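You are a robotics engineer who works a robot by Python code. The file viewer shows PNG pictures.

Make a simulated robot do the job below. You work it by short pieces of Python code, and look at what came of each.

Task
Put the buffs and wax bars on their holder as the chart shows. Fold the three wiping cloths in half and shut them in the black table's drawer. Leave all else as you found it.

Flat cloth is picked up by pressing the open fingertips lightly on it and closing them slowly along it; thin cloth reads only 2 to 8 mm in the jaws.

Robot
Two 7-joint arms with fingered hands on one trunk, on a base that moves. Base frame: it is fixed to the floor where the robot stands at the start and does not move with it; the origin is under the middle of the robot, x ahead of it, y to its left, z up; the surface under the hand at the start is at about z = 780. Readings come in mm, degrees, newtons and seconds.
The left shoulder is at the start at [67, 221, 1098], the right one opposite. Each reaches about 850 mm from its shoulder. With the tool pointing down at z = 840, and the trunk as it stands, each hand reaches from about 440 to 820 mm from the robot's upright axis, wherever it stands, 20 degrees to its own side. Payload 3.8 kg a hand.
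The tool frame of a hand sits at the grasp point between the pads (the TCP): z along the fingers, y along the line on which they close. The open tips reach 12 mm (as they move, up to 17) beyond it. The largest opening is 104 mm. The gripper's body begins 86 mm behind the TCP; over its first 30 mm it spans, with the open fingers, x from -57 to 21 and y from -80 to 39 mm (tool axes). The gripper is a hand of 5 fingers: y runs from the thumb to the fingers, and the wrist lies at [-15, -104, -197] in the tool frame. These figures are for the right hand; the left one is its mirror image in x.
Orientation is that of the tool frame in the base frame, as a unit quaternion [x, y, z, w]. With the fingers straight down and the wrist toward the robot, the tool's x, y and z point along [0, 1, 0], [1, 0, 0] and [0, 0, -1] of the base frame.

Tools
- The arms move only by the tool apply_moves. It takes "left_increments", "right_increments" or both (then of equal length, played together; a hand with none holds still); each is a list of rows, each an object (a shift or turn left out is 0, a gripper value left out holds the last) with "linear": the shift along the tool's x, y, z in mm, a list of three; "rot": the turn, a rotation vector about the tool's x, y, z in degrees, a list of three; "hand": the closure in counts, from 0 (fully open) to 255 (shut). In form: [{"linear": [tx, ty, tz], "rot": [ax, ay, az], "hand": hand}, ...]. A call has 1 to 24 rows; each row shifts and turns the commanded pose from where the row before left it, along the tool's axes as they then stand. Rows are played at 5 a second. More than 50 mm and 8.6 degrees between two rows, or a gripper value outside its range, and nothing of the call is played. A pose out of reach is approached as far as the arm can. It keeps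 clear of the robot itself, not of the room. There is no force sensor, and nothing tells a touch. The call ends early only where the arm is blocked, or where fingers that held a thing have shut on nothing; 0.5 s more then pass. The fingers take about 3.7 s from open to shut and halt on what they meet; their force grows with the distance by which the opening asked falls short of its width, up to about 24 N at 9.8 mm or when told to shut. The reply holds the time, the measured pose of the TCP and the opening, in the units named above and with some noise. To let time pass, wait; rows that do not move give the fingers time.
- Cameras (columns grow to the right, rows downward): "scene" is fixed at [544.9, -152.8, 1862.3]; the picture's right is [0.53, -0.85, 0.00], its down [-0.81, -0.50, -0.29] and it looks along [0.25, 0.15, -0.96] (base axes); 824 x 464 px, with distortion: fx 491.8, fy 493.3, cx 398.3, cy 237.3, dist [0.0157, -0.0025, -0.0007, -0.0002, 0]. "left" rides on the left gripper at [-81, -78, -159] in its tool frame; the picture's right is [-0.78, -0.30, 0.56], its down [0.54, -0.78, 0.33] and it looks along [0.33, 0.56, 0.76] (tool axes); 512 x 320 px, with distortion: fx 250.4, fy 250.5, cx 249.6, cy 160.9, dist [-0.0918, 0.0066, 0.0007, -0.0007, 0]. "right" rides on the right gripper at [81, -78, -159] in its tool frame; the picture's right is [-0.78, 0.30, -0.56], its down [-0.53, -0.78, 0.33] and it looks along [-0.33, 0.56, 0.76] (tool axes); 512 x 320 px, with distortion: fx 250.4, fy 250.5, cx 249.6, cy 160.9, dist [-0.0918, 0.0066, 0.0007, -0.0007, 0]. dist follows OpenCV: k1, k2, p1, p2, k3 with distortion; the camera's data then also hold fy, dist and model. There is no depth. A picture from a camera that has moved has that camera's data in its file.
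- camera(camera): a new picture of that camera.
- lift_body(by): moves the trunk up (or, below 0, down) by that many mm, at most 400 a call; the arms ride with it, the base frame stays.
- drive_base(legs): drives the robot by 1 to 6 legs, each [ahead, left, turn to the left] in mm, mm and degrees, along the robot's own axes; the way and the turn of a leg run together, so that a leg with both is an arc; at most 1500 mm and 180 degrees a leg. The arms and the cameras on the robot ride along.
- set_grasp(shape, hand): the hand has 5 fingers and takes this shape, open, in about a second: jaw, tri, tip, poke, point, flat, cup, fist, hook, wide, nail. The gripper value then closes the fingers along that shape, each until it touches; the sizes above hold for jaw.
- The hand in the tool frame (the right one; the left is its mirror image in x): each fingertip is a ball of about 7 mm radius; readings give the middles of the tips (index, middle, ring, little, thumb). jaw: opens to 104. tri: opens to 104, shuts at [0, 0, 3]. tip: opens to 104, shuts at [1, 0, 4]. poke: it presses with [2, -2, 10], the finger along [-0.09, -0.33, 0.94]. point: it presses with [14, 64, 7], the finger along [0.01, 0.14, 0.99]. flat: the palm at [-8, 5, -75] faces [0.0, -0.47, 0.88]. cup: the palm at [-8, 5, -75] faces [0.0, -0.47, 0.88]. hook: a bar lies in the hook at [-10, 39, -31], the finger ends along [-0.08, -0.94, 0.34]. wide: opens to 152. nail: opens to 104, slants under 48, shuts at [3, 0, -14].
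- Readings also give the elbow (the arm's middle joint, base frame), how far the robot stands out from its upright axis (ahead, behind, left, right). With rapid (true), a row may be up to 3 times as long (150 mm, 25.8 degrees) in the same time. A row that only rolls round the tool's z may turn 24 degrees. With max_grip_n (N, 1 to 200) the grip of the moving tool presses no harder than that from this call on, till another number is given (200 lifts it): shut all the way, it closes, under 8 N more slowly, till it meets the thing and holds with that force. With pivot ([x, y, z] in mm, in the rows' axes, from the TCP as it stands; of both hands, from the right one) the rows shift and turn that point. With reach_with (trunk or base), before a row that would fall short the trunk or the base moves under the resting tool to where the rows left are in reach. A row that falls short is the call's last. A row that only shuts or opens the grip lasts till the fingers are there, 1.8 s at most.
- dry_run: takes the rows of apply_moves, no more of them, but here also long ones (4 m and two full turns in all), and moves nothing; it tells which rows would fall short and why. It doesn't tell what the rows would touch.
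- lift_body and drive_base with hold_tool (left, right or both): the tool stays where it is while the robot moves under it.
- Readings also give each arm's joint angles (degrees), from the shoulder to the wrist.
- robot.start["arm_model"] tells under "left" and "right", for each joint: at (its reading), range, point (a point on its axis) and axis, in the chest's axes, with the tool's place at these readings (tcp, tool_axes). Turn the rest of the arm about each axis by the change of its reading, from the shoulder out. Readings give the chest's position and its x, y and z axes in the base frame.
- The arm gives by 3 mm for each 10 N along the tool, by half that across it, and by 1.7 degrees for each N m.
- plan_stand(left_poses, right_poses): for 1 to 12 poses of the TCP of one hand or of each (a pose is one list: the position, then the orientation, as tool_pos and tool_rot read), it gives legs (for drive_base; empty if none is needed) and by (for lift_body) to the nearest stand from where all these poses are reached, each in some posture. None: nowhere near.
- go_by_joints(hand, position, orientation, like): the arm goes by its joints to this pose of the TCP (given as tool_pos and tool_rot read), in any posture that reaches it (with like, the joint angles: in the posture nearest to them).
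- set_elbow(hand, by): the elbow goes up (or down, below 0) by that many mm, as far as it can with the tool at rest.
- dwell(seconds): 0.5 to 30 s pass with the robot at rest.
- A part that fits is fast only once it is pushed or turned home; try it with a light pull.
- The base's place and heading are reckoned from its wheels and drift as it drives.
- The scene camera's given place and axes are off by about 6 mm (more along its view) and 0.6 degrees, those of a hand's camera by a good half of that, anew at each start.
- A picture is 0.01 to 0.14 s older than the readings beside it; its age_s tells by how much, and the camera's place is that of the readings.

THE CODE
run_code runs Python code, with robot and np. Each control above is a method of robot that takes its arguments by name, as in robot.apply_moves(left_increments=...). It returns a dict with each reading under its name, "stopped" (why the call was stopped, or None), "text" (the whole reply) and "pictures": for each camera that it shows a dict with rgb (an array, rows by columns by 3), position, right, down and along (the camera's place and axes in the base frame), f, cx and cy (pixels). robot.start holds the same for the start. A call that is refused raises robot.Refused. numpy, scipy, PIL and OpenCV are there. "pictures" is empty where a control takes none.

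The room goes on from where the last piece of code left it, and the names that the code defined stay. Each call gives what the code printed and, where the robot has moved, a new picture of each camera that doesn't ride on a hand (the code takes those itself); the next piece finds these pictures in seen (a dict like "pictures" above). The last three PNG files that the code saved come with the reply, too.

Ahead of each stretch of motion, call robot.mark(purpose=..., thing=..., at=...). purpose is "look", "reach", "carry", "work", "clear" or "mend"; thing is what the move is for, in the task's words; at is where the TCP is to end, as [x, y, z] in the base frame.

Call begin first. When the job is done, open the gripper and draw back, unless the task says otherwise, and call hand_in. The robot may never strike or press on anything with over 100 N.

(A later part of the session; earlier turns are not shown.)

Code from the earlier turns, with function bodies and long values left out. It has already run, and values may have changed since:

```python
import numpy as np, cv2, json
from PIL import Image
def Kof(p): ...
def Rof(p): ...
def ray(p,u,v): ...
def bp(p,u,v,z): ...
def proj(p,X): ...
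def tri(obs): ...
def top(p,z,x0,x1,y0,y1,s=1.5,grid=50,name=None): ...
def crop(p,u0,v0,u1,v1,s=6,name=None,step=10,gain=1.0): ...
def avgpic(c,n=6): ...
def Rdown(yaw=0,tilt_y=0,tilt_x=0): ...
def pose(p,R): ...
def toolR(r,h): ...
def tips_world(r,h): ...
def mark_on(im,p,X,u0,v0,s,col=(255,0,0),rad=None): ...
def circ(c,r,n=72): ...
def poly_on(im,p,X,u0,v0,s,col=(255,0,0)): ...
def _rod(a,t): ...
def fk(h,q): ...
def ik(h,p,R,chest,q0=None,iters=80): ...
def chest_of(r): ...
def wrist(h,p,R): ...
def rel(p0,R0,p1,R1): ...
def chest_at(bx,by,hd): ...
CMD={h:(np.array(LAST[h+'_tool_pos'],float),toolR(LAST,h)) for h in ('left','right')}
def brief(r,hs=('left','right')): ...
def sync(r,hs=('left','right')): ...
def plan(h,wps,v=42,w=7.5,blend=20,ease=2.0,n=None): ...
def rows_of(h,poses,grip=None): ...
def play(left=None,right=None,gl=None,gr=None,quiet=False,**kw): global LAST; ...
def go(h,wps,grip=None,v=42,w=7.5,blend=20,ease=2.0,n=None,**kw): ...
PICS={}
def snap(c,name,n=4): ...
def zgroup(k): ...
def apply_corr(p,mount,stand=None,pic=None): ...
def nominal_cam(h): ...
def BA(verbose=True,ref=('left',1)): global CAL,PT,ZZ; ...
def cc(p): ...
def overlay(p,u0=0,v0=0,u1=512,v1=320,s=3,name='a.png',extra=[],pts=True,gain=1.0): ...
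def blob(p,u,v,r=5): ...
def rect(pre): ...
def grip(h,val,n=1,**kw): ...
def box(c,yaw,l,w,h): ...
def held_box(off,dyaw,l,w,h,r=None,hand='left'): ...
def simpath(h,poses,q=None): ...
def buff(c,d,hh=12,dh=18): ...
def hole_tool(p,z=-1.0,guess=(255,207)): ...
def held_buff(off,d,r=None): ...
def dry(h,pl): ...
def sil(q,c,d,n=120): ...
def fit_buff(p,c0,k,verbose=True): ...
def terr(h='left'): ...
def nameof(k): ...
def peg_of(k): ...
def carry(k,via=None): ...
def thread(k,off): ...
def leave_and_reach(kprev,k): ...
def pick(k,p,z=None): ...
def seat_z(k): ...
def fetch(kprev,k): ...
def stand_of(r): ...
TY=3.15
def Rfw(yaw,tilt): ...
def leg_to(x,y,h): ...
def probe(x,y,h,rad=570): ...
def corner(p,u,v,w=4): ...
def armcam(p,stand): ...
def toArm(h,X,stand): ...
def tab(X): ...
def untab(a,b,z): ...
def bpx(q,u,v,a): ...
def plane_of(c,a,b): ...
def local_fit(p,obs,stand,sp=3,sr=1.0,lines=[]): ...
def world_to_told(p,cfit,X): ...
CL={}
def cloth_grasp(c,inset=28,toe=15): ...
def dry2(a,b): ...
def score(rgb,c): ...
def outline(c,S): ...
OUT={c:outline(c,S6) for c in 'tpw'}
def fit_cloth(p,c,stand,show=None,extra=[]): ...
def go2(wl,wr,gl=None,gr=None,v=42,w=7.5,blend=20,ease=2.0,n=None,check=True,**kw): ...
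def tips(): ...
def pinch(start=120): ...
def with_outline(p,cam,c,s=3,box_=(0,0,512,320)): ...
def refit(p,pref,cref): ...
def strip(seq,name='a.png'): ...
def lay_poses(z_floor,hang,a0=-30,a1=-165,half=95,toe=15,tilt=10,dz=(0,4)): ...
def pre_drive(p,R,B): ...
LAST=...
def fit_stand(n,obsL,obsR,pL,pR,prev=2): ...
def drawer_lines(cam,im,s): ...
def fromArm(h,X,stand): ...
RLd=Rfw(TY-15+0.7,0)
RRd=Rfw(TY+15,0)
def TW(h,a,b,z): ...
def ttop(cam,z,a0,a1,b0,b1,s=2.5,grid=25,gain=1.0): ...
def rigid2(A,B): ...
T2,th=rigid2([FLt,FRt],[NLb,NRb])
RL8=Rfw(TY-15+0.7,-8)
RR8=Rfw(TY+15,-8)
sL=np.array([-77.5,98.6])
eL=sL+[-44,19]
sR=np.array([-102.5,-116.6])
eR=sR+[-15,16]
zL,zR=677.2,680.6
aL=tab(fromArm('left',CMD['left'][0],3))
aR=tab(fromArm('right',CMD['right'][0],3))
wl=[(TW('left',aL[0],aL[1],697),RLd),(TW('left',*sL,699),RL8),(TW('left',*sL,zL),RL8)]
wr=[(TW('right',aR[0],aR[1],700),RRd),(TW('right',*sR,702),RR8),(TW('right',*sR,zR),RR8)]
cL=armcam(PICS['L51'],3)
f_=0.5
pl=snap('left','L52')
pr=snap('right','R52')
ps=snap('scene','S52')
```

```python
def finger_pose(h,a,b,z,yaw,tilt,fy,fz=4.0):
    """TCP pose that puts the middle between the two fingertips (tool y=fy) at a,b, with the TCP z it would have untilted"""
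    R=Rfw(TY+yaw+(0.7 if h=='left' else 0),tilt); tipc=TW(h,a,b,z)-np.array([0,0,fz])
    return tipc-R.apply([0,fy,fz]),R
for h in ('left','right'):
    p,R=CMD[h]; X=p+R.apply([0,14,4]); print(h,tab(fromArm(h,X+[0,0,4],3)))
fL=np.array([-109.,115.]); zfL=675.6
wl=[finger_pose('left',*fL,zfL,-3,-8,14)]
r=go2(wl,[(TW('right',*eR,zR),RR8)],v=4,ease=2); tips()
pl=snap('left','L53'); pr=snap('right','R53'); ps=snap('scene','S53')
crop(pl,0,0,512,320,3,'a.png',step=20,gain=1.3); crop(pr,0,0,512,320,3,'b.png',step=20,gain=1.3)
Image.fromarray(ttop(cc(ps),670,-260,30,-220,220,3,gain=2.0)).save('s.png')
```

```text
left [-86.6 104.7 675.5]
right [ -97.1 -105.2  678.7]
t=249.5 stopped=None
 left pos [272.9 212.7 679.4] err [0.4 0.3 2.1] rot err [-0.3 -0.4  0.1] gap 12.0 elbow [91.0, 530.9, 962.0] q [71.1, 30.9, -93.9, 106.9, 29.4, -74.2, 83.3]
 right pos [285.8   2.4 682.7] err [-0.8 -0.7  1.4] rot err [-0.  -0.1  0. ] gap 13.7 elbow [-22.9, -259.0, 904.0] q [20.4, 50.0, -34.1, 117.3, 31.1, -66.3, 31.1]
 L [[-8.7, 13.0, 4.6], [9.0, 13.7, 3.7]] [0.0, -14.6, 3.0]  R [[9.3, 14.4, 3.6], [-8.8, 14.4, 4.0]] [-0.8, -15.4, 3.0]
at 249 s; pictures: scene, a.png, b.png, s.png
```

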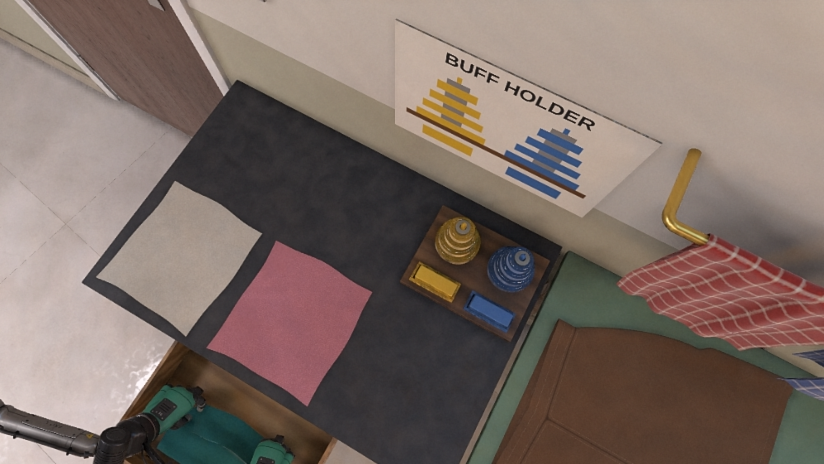

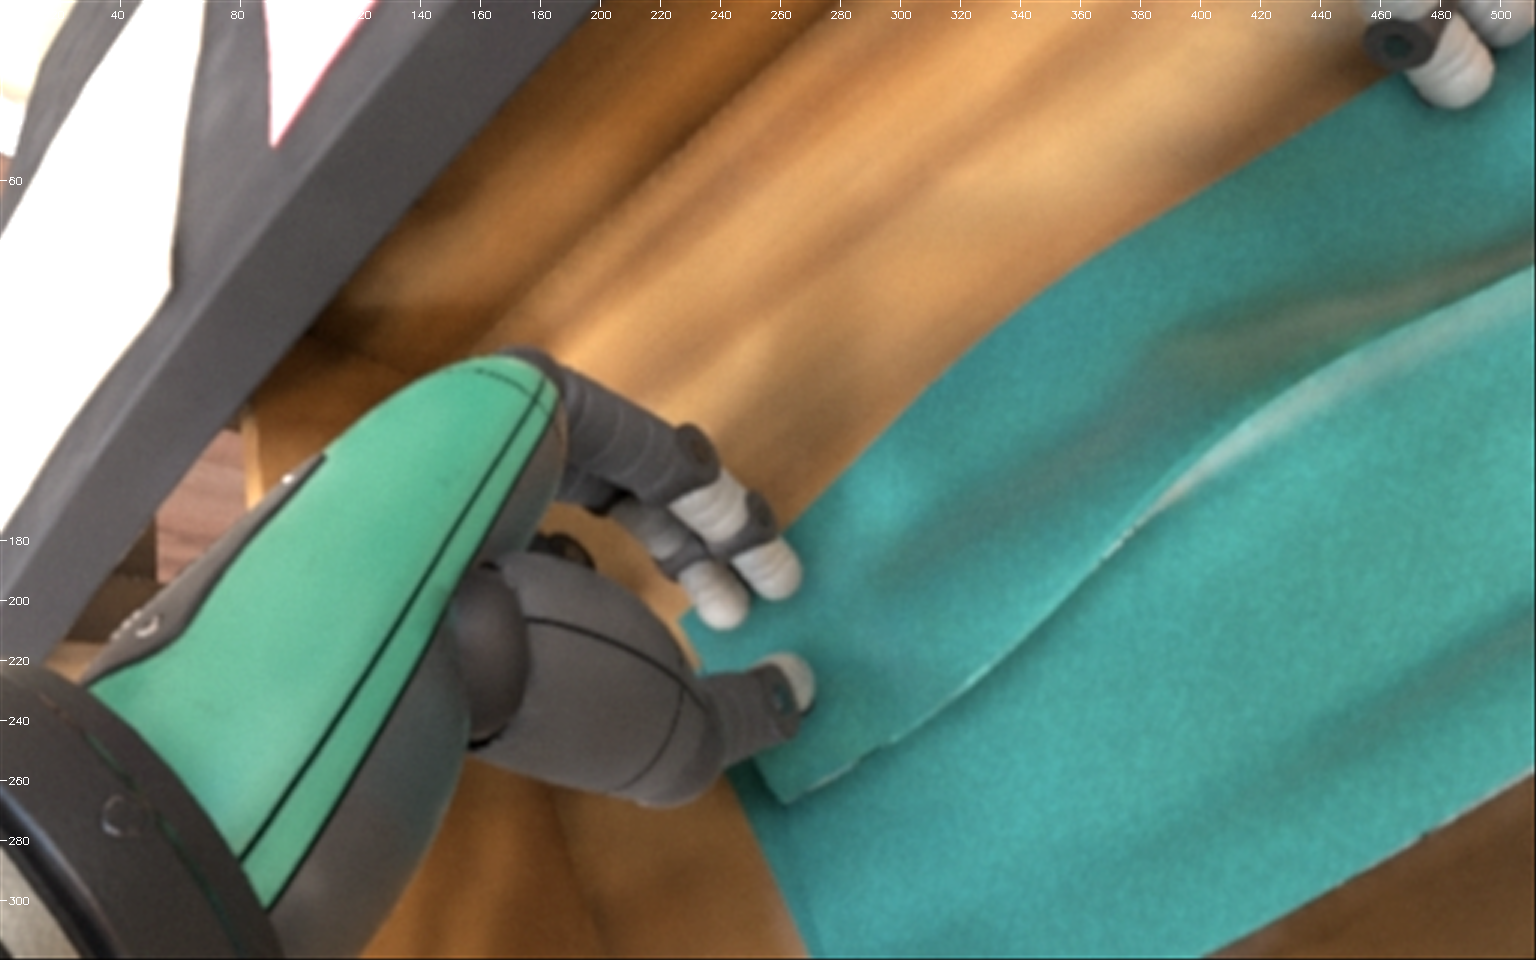

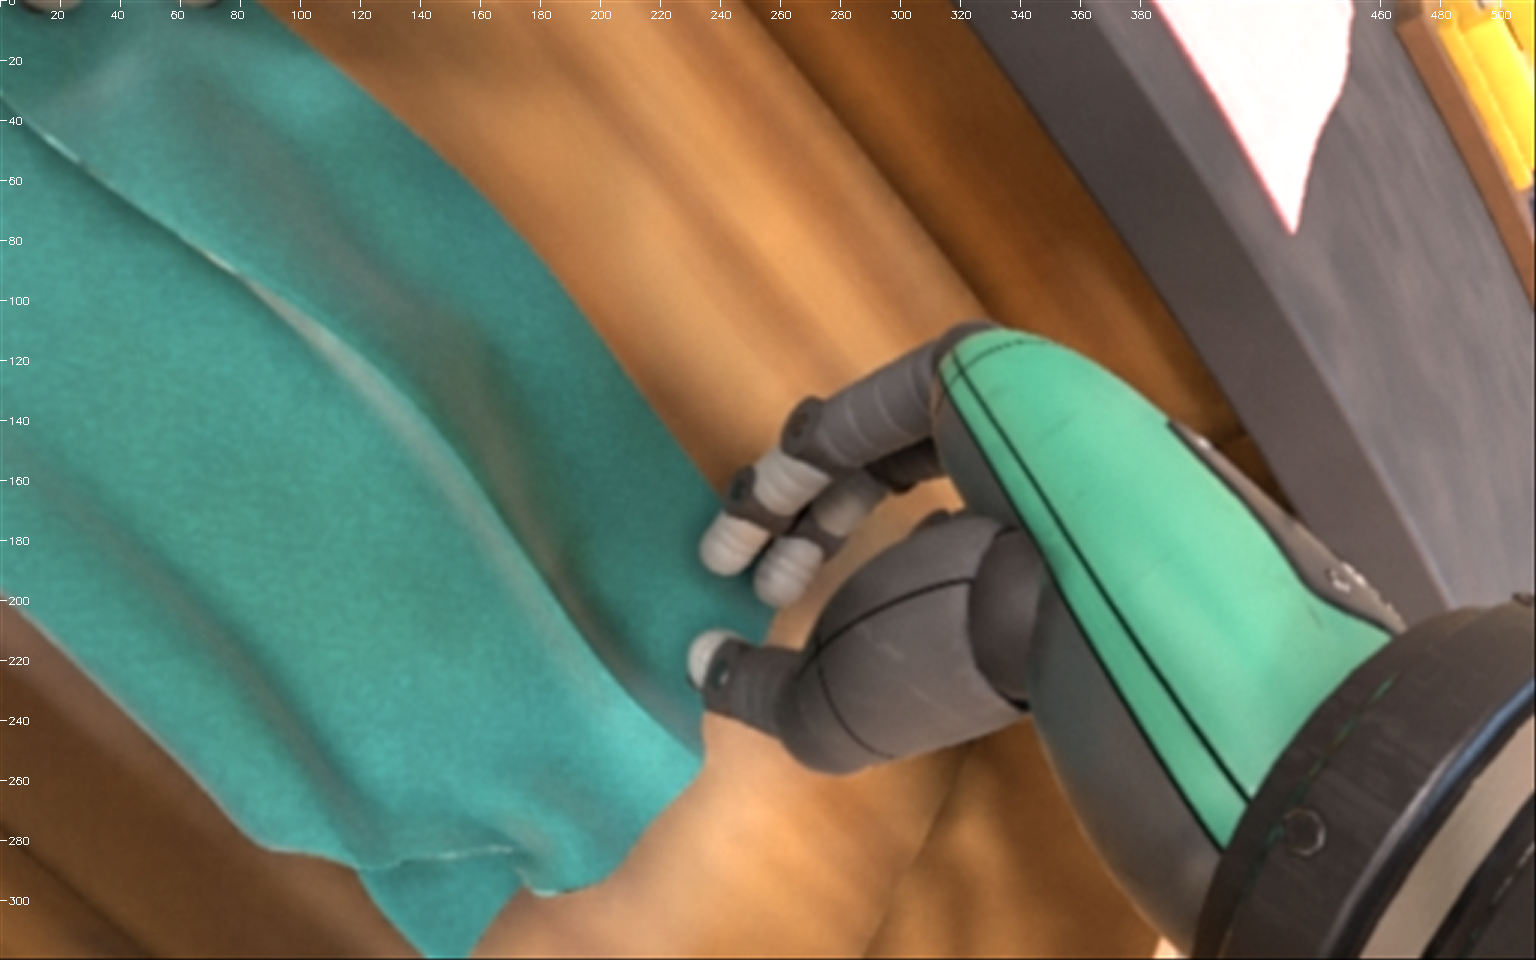

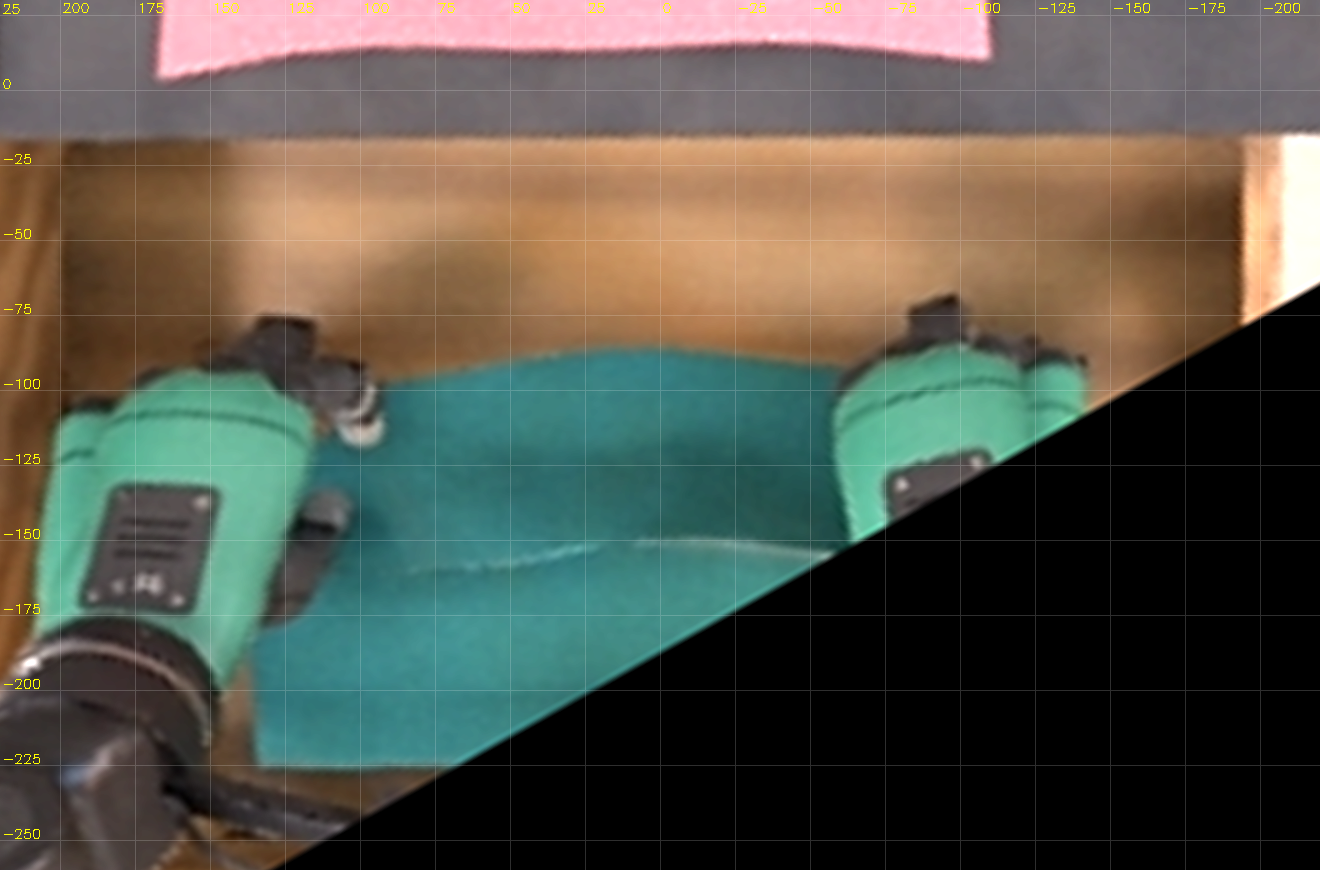

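```python
RL0=Rfw(TY-3+0.7,-0.2); a0=tab(fromArm('left',CMD['left'][0],3)); print(a0)
robot.mark(purpose='mend',thing='teal wiping cloth (smooth the pleat)',at=list(TW('left',-168,114,677)))
wl=[(TW('left',a0[0]-3,a0[1],692),CMD['left'][1]),(TW('left',-149,114,694),RL0),(TW('left',-149,114,676.8),RL0)]
a=plan('left',wl,v=8,blend=8,ease=2.5); print(len(a))
r=play(left=a,gl=[None]+[163]*(len(a)-1)); tips()
pl=snap('left','L54'); pr=snap('right','R54')
crop(pl,0,0,512,320,3,'a.png',step=20,gain=1.3); crop(pr,0,0,512,320,3,'b.png',step=20,gain=1.3)
```

```text
[-122.3  115.7  677.5]
10
t=251.9 stopped=None
 left pos [245.9 209.2 678.3] err [-0.1  0.3  1.7] rot err [ 0. -0.  0.] gap 37.0 elbow [81.0, 536.9, 953.0] q [68.7, 32.2, -98.1, 114.3, 16.2, -78.2, 91.6]
 L [[-9.1, 25.7, 3.7], [9.6, 26.4, 4.4]] [0.2, -25.9, 2.8]  R [[9.3, 14.4, 3.6], [-8.8, 14.4, 4.0]] [-0.8, -15.4, 3.0]
at 252 s; pictures: scene, a.png, b.png
```

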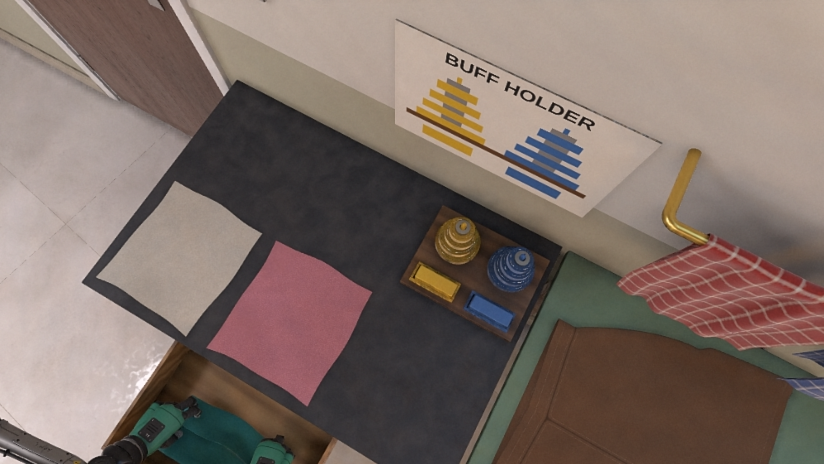

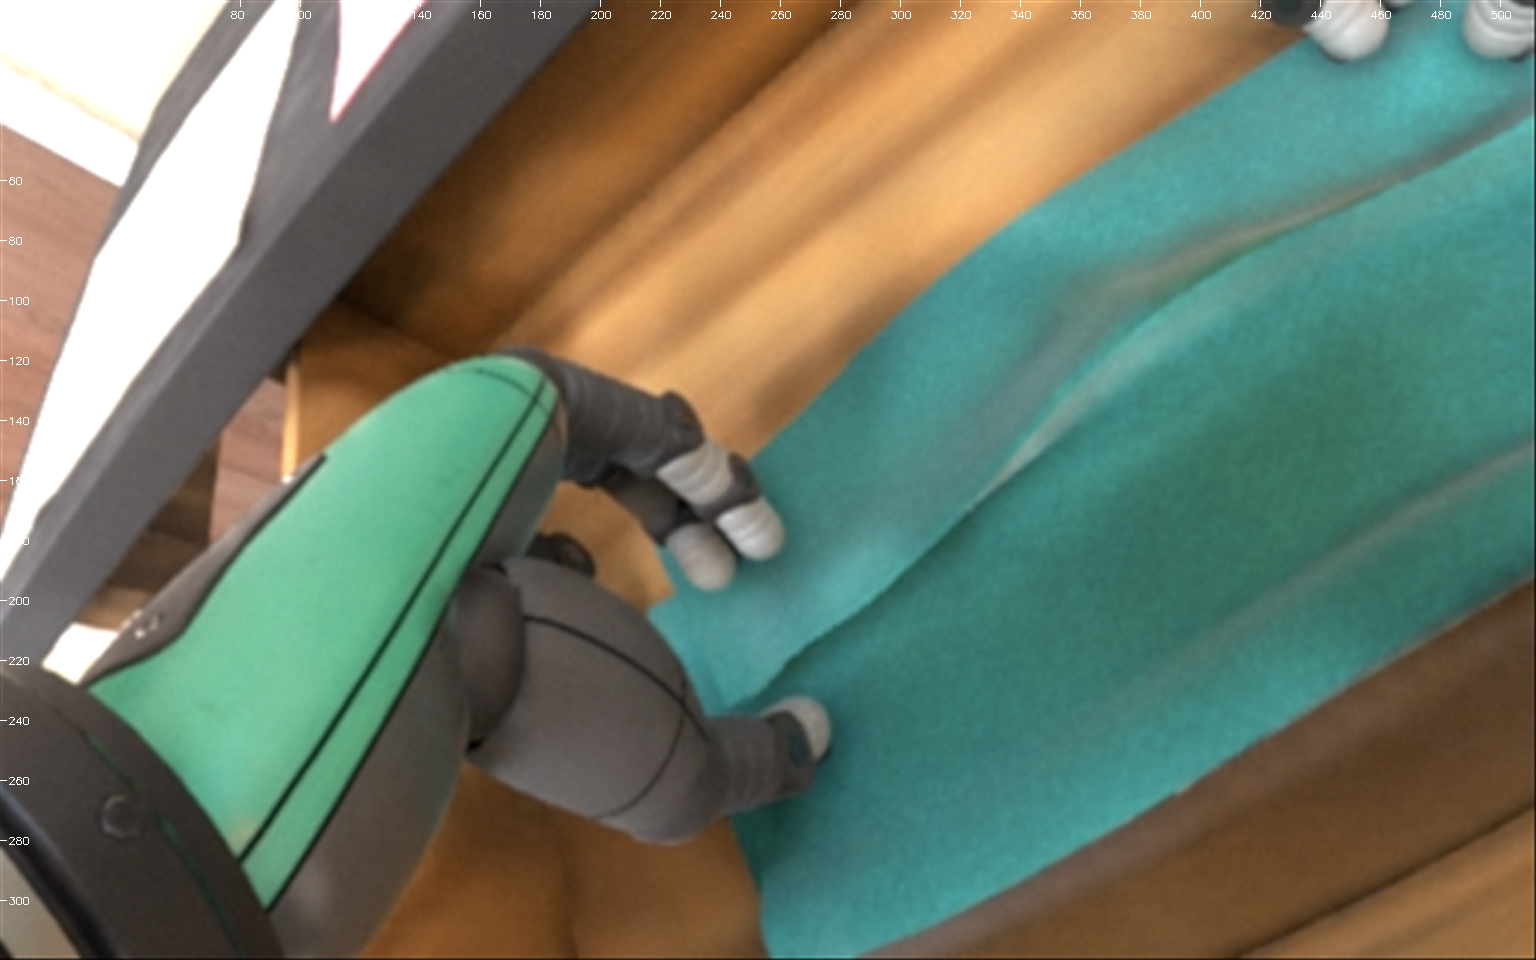

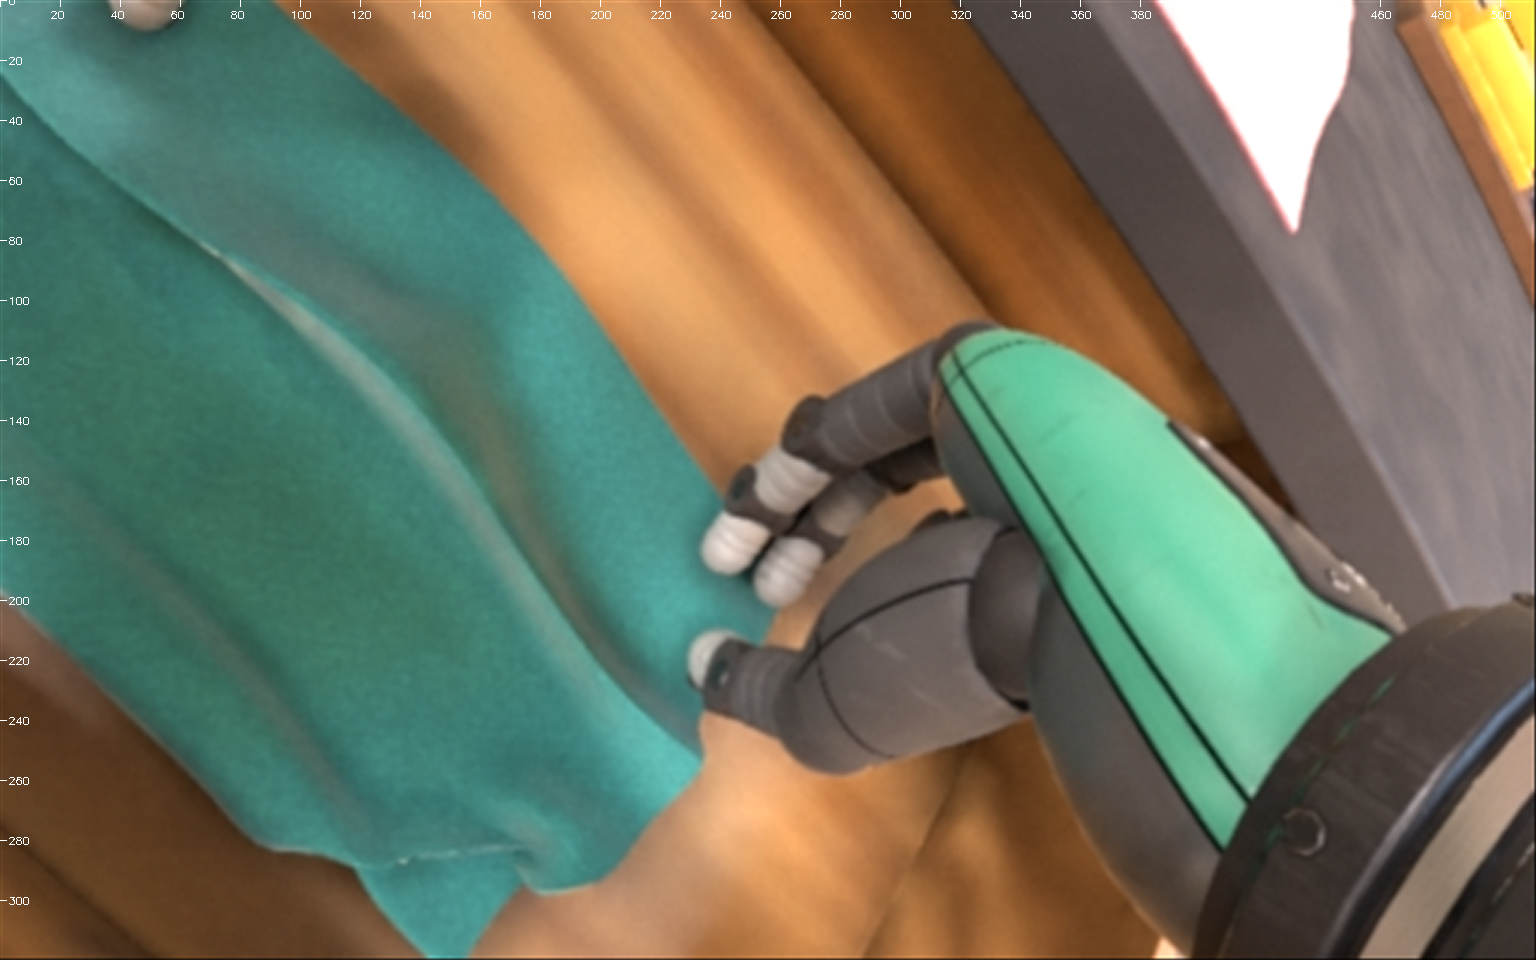

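```python
cL=armcam(PICS['L54'],3)
for n,uv in [('NL',(215,202.5)),('cross',(224.5,198)),('pleatL',(241,235)),('topedge',(250,153)),('left edge',(252,295)),('fold',(330,300))]: print(n,tab(bp(cL,*uv,670)))
p,R=np.array(LAST['left_tool_pos']),toolR(LAST,'left')
for t in LAST['left_fingertips'][:2]+[LAST['left_fingertips'][4]]: print(tab(fromArm('left',p+R.apply(t),3)))
Image.fromarray(np.vstack([ttop(cL,670,-250,-50,-150,170,3.2,gain=1.3),ttop(armcam(PICS['R54'],3),670,-250,-50,-150,170,3.2,gain=1.3)])).save('t.png')
```

```text
NL [-118.3  150.4  670. ]
cross [-120.5  139.3  670. ]
pleatL [-158.4  136.1  670. ]
topedge [-98.1  99.4 670. ]
left edge [-202.3  144.5  670. ]
fold [-226.3   92.9  670. ]
[-123.9  103.9  674.7]
[-122.2  122.5  674. ]
[-174.9  115.8  675.8]
at 252 s; pictures: t.png
```

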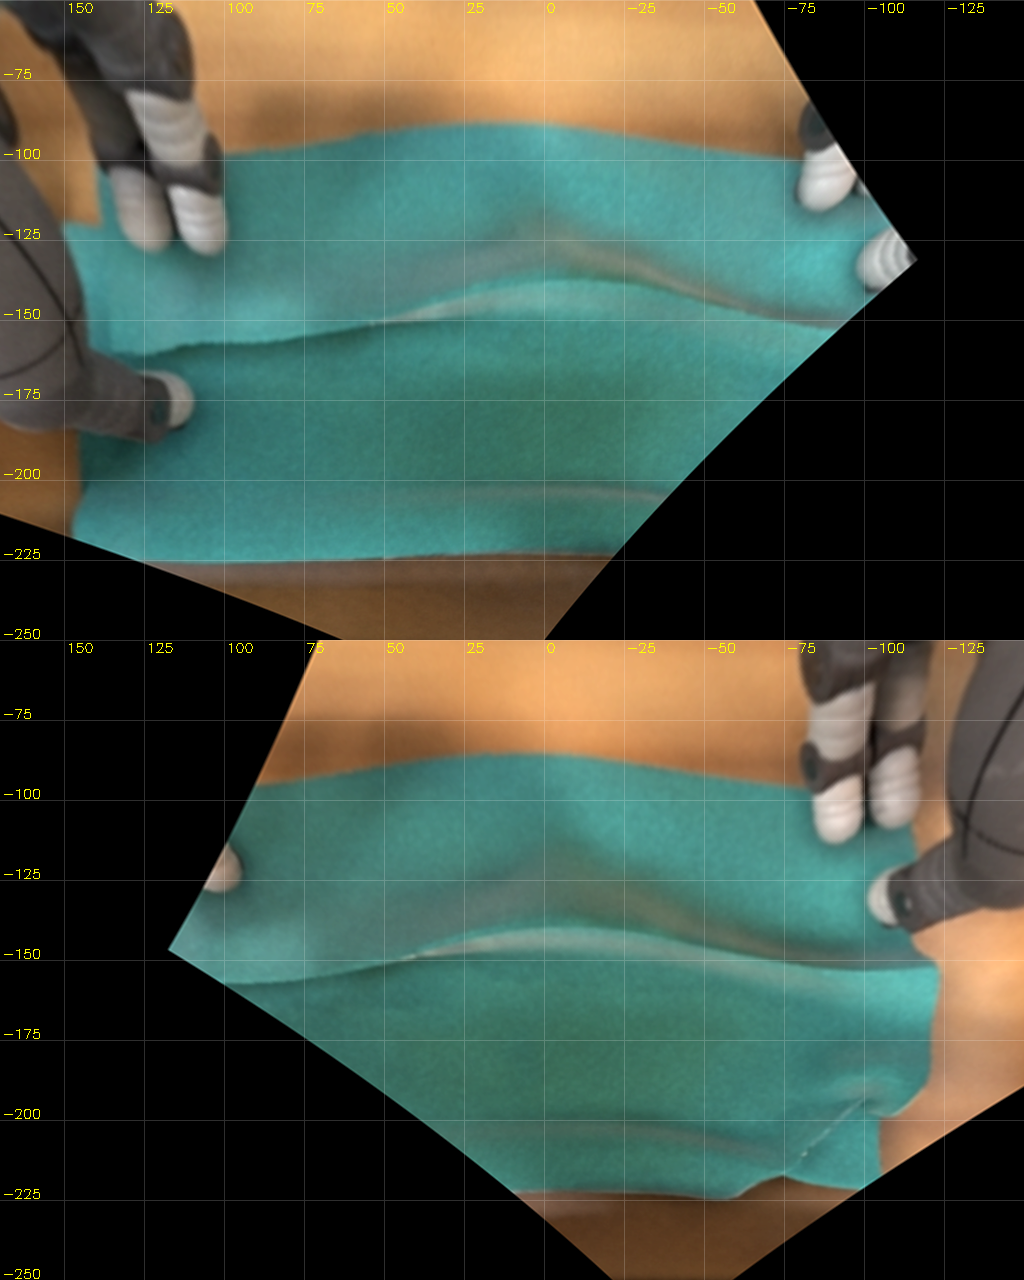

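```python
RL0=Rfw(TY-1+0.7,0.3)
wl=[(TW('left',-149,114,686),RL0),(TW('left',-153.5,121,688),RL0),(TW('left',-153.5,121,676.5),RL0)]
a=plan('left',wl,v=6,blend=5,ease=2); print(len(a))
r=play(left=a,gl=[None]+[192]*(len(a)-1)); tips()
pl=snap('left','L55'); crop(pl,100,100,512,320,3,'a.png',step=20,gain=1.3)
def gap_of(c): return np.interp(c,[0,82,120,140,163,180,222],[102,70,55,47,37.3,32,12.5])
def spread(c0,c1,n,a_f,b,z,R):
    cs=np.linspace(c0,c1,n+1)[1:]; ps_=[(TW('left',a_f-(gap_of(c)+14)/2,b,z),R) for c in cs]
    return play(left=ps_,gl=list(cs))
af=-153.5+(gap_of(192)+14)/2; print(af)
r=spread(192,156,4,af,121,676.5,RL0); tips()
pl=snap('left','L56'); crop(pl,100,100,512,320,3,'b.png',step=20,gain=1.3)
```

```text
7
t=253.8 stopped=None
 left pos [241.  216.6 678.1] err [-0.   1.   1.8] rot err [ 0.1 -0.1 -0.1] gap 26.0 elbow [76.0, 541.0, 950.0] q [67.6, 33.3, -98.0, 115.7, 14.5, -79.8, 93.3]
 L [[-9.0, 19.0, 3.8], [8.8, 18.4, 4.4]] [0.0, -21.4, 3.6]  R [[7.6, 13.5, 4.0], [-8.8, 14.4, 4.0]] [-0.8, -15.4, 3.0]
-133.28571428571428
t=255.1 stopped=None
 left pos [233.9 215.5 677.9] err [-0.2  0.3  1.6] rot err [-0.  -0.  -0.1] gap 46.1 elbow [74.1, 542.0, 947.9] q [67.2, 33.4, -98.2, 116.6, 13.9, -80.7, 93.8]
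 L [[-9.0, 29.5, 3.4], [9.0, 30.0, 2.3]] [0.4, -30.3, 2.6]  R [[8.8, 13.5, 3.9], [-8.8, 14.4, 4.0]] [-0.8, -15.4, 3.0]
at 255 s; pictures: scene, a.png, b.png
```

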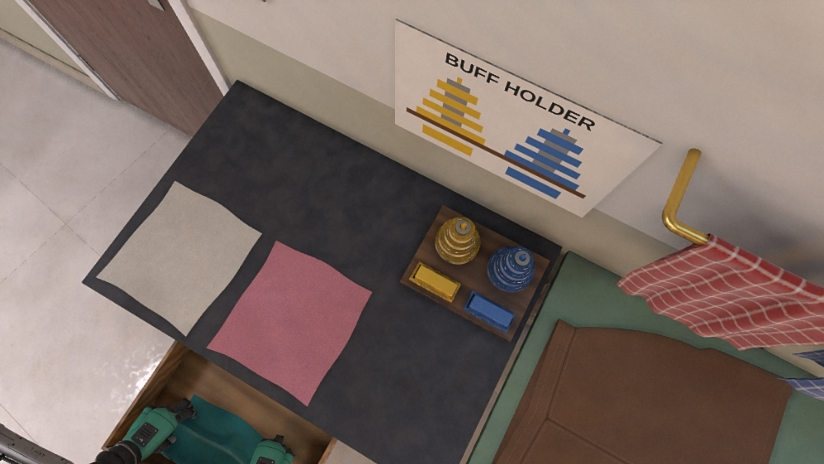

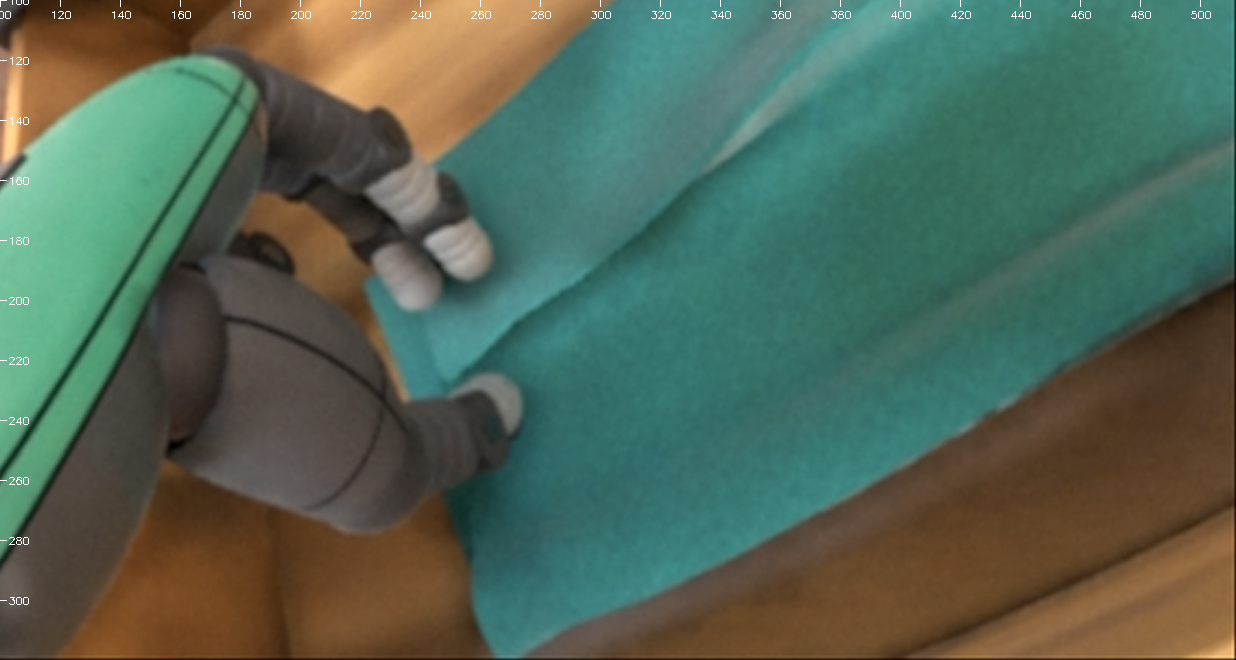

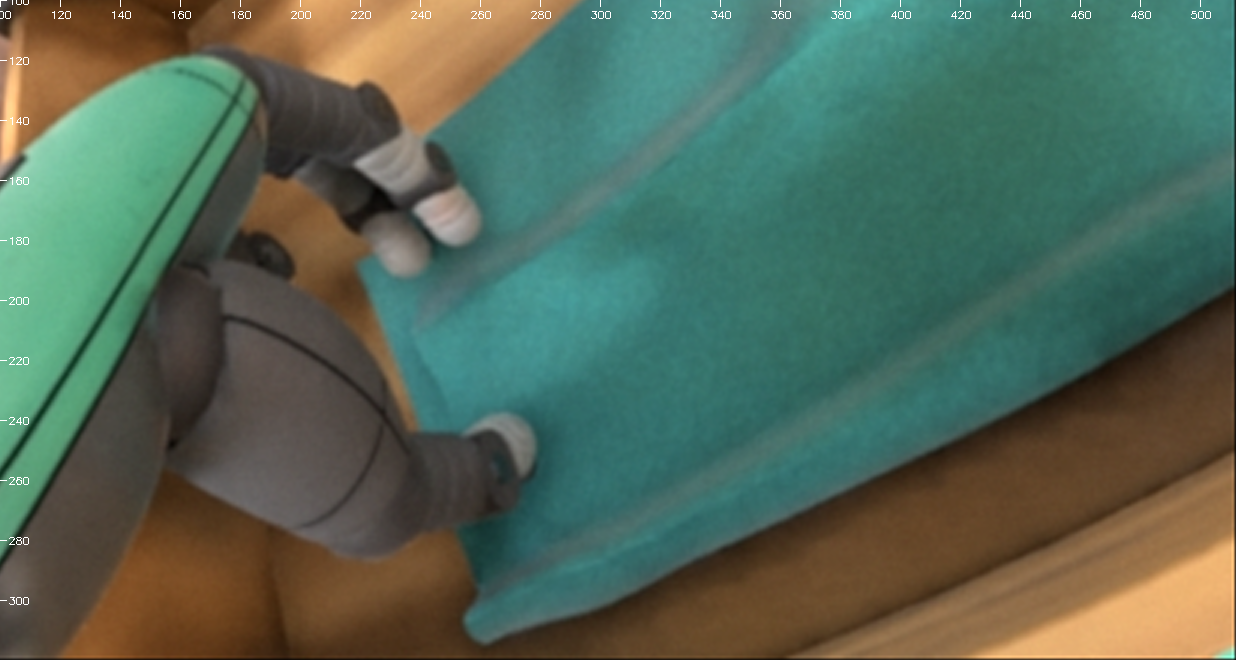

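```python
af2=-160.5+30; z_=676.6
ps_=[(TW('left',af2-(g+14)/2,121,z_),RL0) for g in (50.5,55)]
r=play(left=ps_,gl=[133,120]); tips()
pl=snap('left','L57'); pr=snap('right','R57'); ps=snap('scene','S57')
crop(pl,0,0,512,320,3,'a.png',step=20,gain=1.3)
Image.fromarray(np.vstack([ttop(armcam(pl,3),670,-250,-50,-150,170,3.2,gain=1.3),ttop(armcam(pr,3),670,-250,-50,-150,170,3.2,gain=1.3)])).save('t.png')
```

```text
t=256.0 stopped=None
 left pos [230.  215.6 678.3] err [0.5 0.7 1.9] rot err [ 0.1 -0.1 -0. ] gap 55.2 elbow [73.1, 543.0, 946.9] q [66.9, 33.6, -98.3, 117.4, 13.4, -81.2, 94.1]
 L [[-8.8, 35.5, 3.8], [9.3, 36.6, 4.1]] [0.3, -35.0, 2.7]  R [[9.5, 14.8, 4.3], [-8.8, 14.4, 4.0]] [-0.8, -15.4, 3.0]
at 256 s; pictures: scene, a.png, t.png
```

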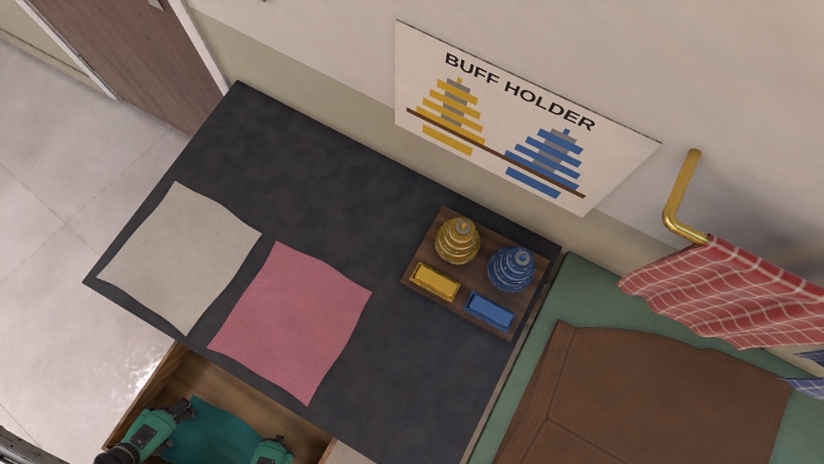

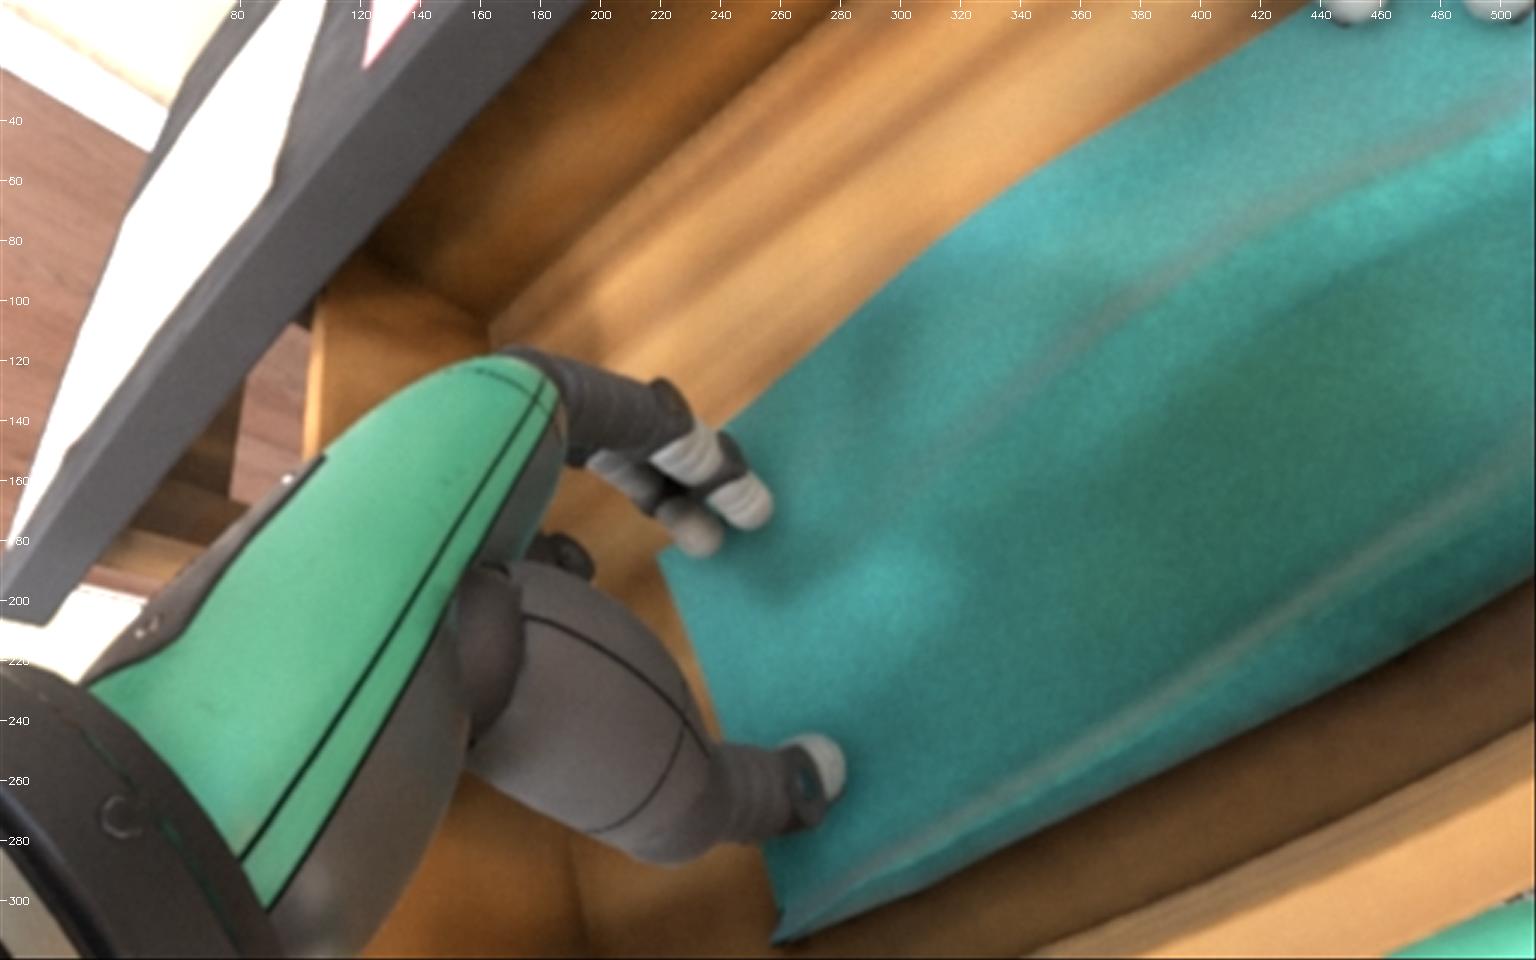

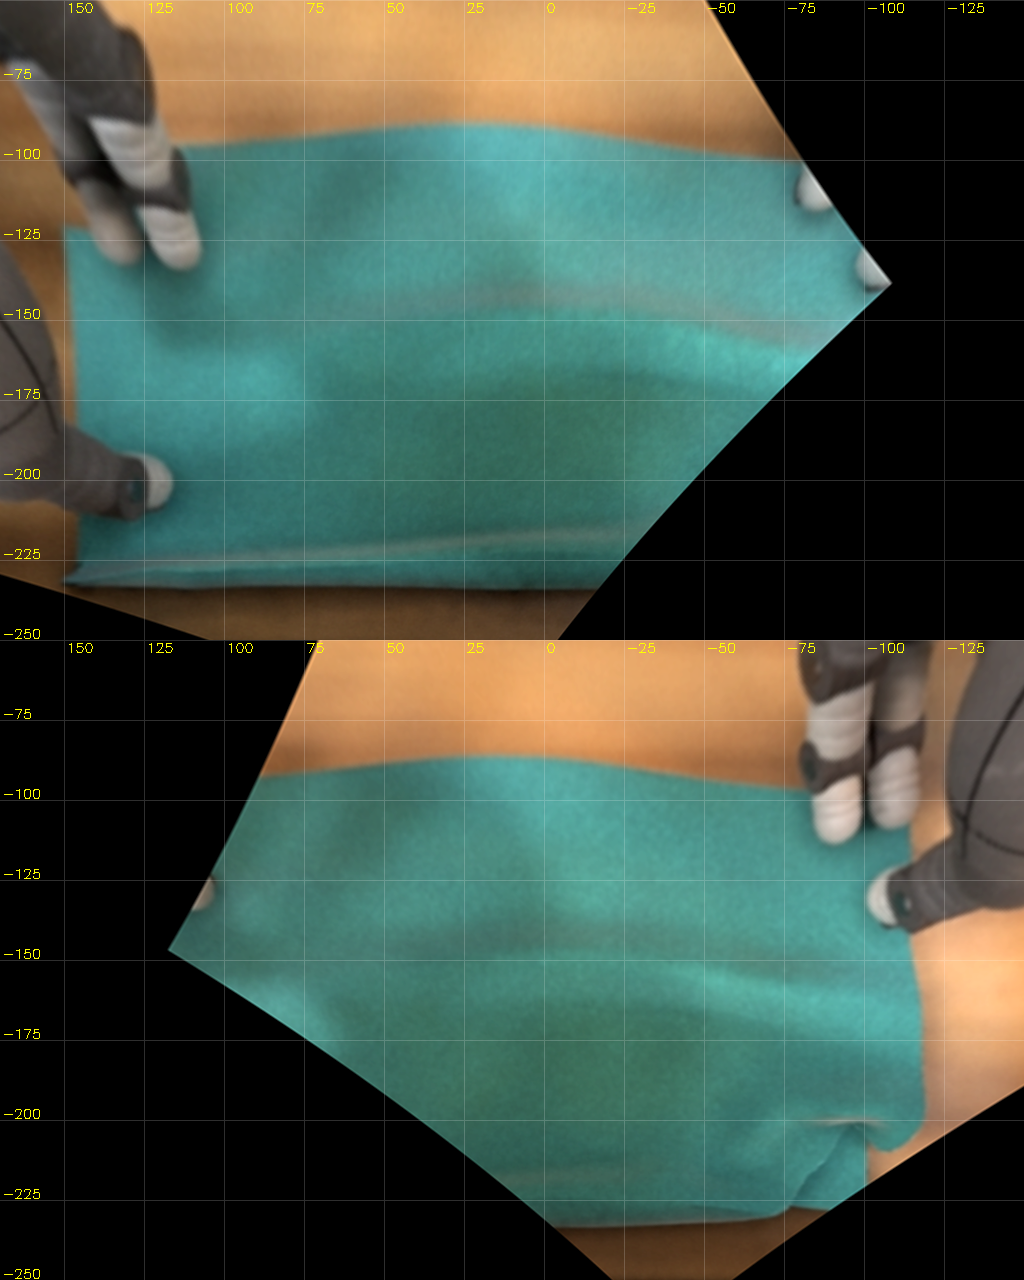

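```python
def edge_grasp(c,opening=48,inset=23,s0=10,toe=7):
    X=OUT[c][0]; P4=CL[c]; v=(P4['NL']-P4['NR']); v=v/np.linalg.norm(v); f=np.array([v[1],-v[0],0]); yaw=float(np.degrees(np.arctan2(-v[0],v[1])))
    o=(P4['NL']+P4['NR'])/2; U=(X-o)@f; V=(X-o)@v; out={}; half=(opening+14)/2
    for h,sg in (('left',1),('right',-1)):
        side=V[(abs(U-45)<22)&(V*sg>100)].mean(); vb=side-sg*inset
        vt=vb+sg*half*np.sin(np.radians(toe)); near=U[(abs(V-vt)<9)&(U<25)].mean()
        out[h]=(o+f*(near+s0+half*np.cos(np.radians(toe)))+v*vb,yaw-sg*toe)
    return out,yaw
GP,yawp=edge_grasp('p'); print(GP,yawp,[tab(GP[h][0]) for h in GP],np.linalg.norm(GP['left'][0]-GP['right'][0]))
GW,yaww=edge_grasp('w'); print(GW,yaww,[tab(GW[h][0]) for h in GW])
chs=chest_of(LAST)
for h,sg in (('left',1),('right',-1)):
    q=LAST[h+'_joint angles']; R=Rfw(TY-sg*7,0)
    for a_,z_ in [(-120,800),(-20,830),(62,790),(40,900),(-20,1010),(-70,965),(-200,900),(-60,740),(-150,690)]:
        q,e,el=ik(h,TW(h,a_,sg*102,z_),R,chs,q); print('  ',h,a_,z_,round(e,1),np.round(q),np.round(el))
```

```text
{'left': (array([451.2, 216.8, 780.7]), -2.4076997737383126), 'right': (array([465.8,  15.9, 780.7]), 11.592300226261688)} 4.592300226261687 [array([ 61.4, 101.6, 780.7]), array([ 65. , -99.9, 780.7])] 201.4990303370051
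{'left': (array([439.2, 516.5, 780.7]), -5.0840236614048), 'right': (array([442.8, 315.2, 780.7]), 8.915976338595199)} 1.9159763385951993 [array([ 65.8, 401.5, 780.7]), array([ 58.4, 200.3, 780.7])]
   left -120 800 0.0 [ 79.  33. -88. 121.  33. -84.  80.] [ 103.  543. 1001.]
   left -20 830 0.0 [ 85.  28. -83. 102.  41. -77.  68.] [ 124.  521. 1023.]
   left 62 790 0.0 [ 84.  20. -84.  78.  43. -64.  58.] [ 138.  480. 1014.]
   left 40 900 0.0 [ 92.  23. -78.  88.  50. -77.  57.] [ 142.  498. 1058.]
   left -20 1010 0.0 [101.  26. -71. 100.  59. -91.  61.] [ 139.  511. 1103.]
   left -70 965 0.2 [ 96.  30. -74. 113.  56. -92.  69.] [ 129.  530. 1081.]
   left -200 900 0.0 [  90.   32.  -81.  138.   47. -101.   89.] [ 119.  540. 1048.]
   left -60 740 0.0 [ 79.  29. -93. 104.  31. -71.  78.] [111. 526. 996.]
   left -150 690 0.0 [  72.   32. -100.  115.   18.  -76.   89.] [ 90. 535. 964.]
   right -120 800 0.1 [ 21.  55. -25. 134.  31. -78.  44.] [ -22. -280.  929.]
   right -20 830 0.0 [ 41.  44. -30. 115.  35. -82.  33.] [  51. -232.  918.]
   right 62 790 0.0 [ 50.  34. -35.  92.  33. -72.  25.] [  90. -187.  916.]
   right 40 900 0.0 [ 57.  36. -31. 101.  39. -88.  27.] [ 109. -197.  946.]
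   right -20 1010 0.0 [  66.   38.  -25.  112.   47. -106.   31.] [ 126. -205.  981.]
   right -70 965 0.0 [  53.   44.  -22.  126.   47. -104.   36.] [  84. -233.  952.]
   right -200 900 45.2 [  33.   50.  -14.  141.   52. -106.   42.] [  20. -263.  930.]
   right -60 740 0.1 [ 24.  43. -28. 117.  25. -71.  34.] [  -7. -236.  888.]
   right -150 690 0.0 [  4.  51. -26. 128.  14. -64.  44.] [ -77. -268.  900.]
at 256 s; pictures: none, as the robot has not moved
```

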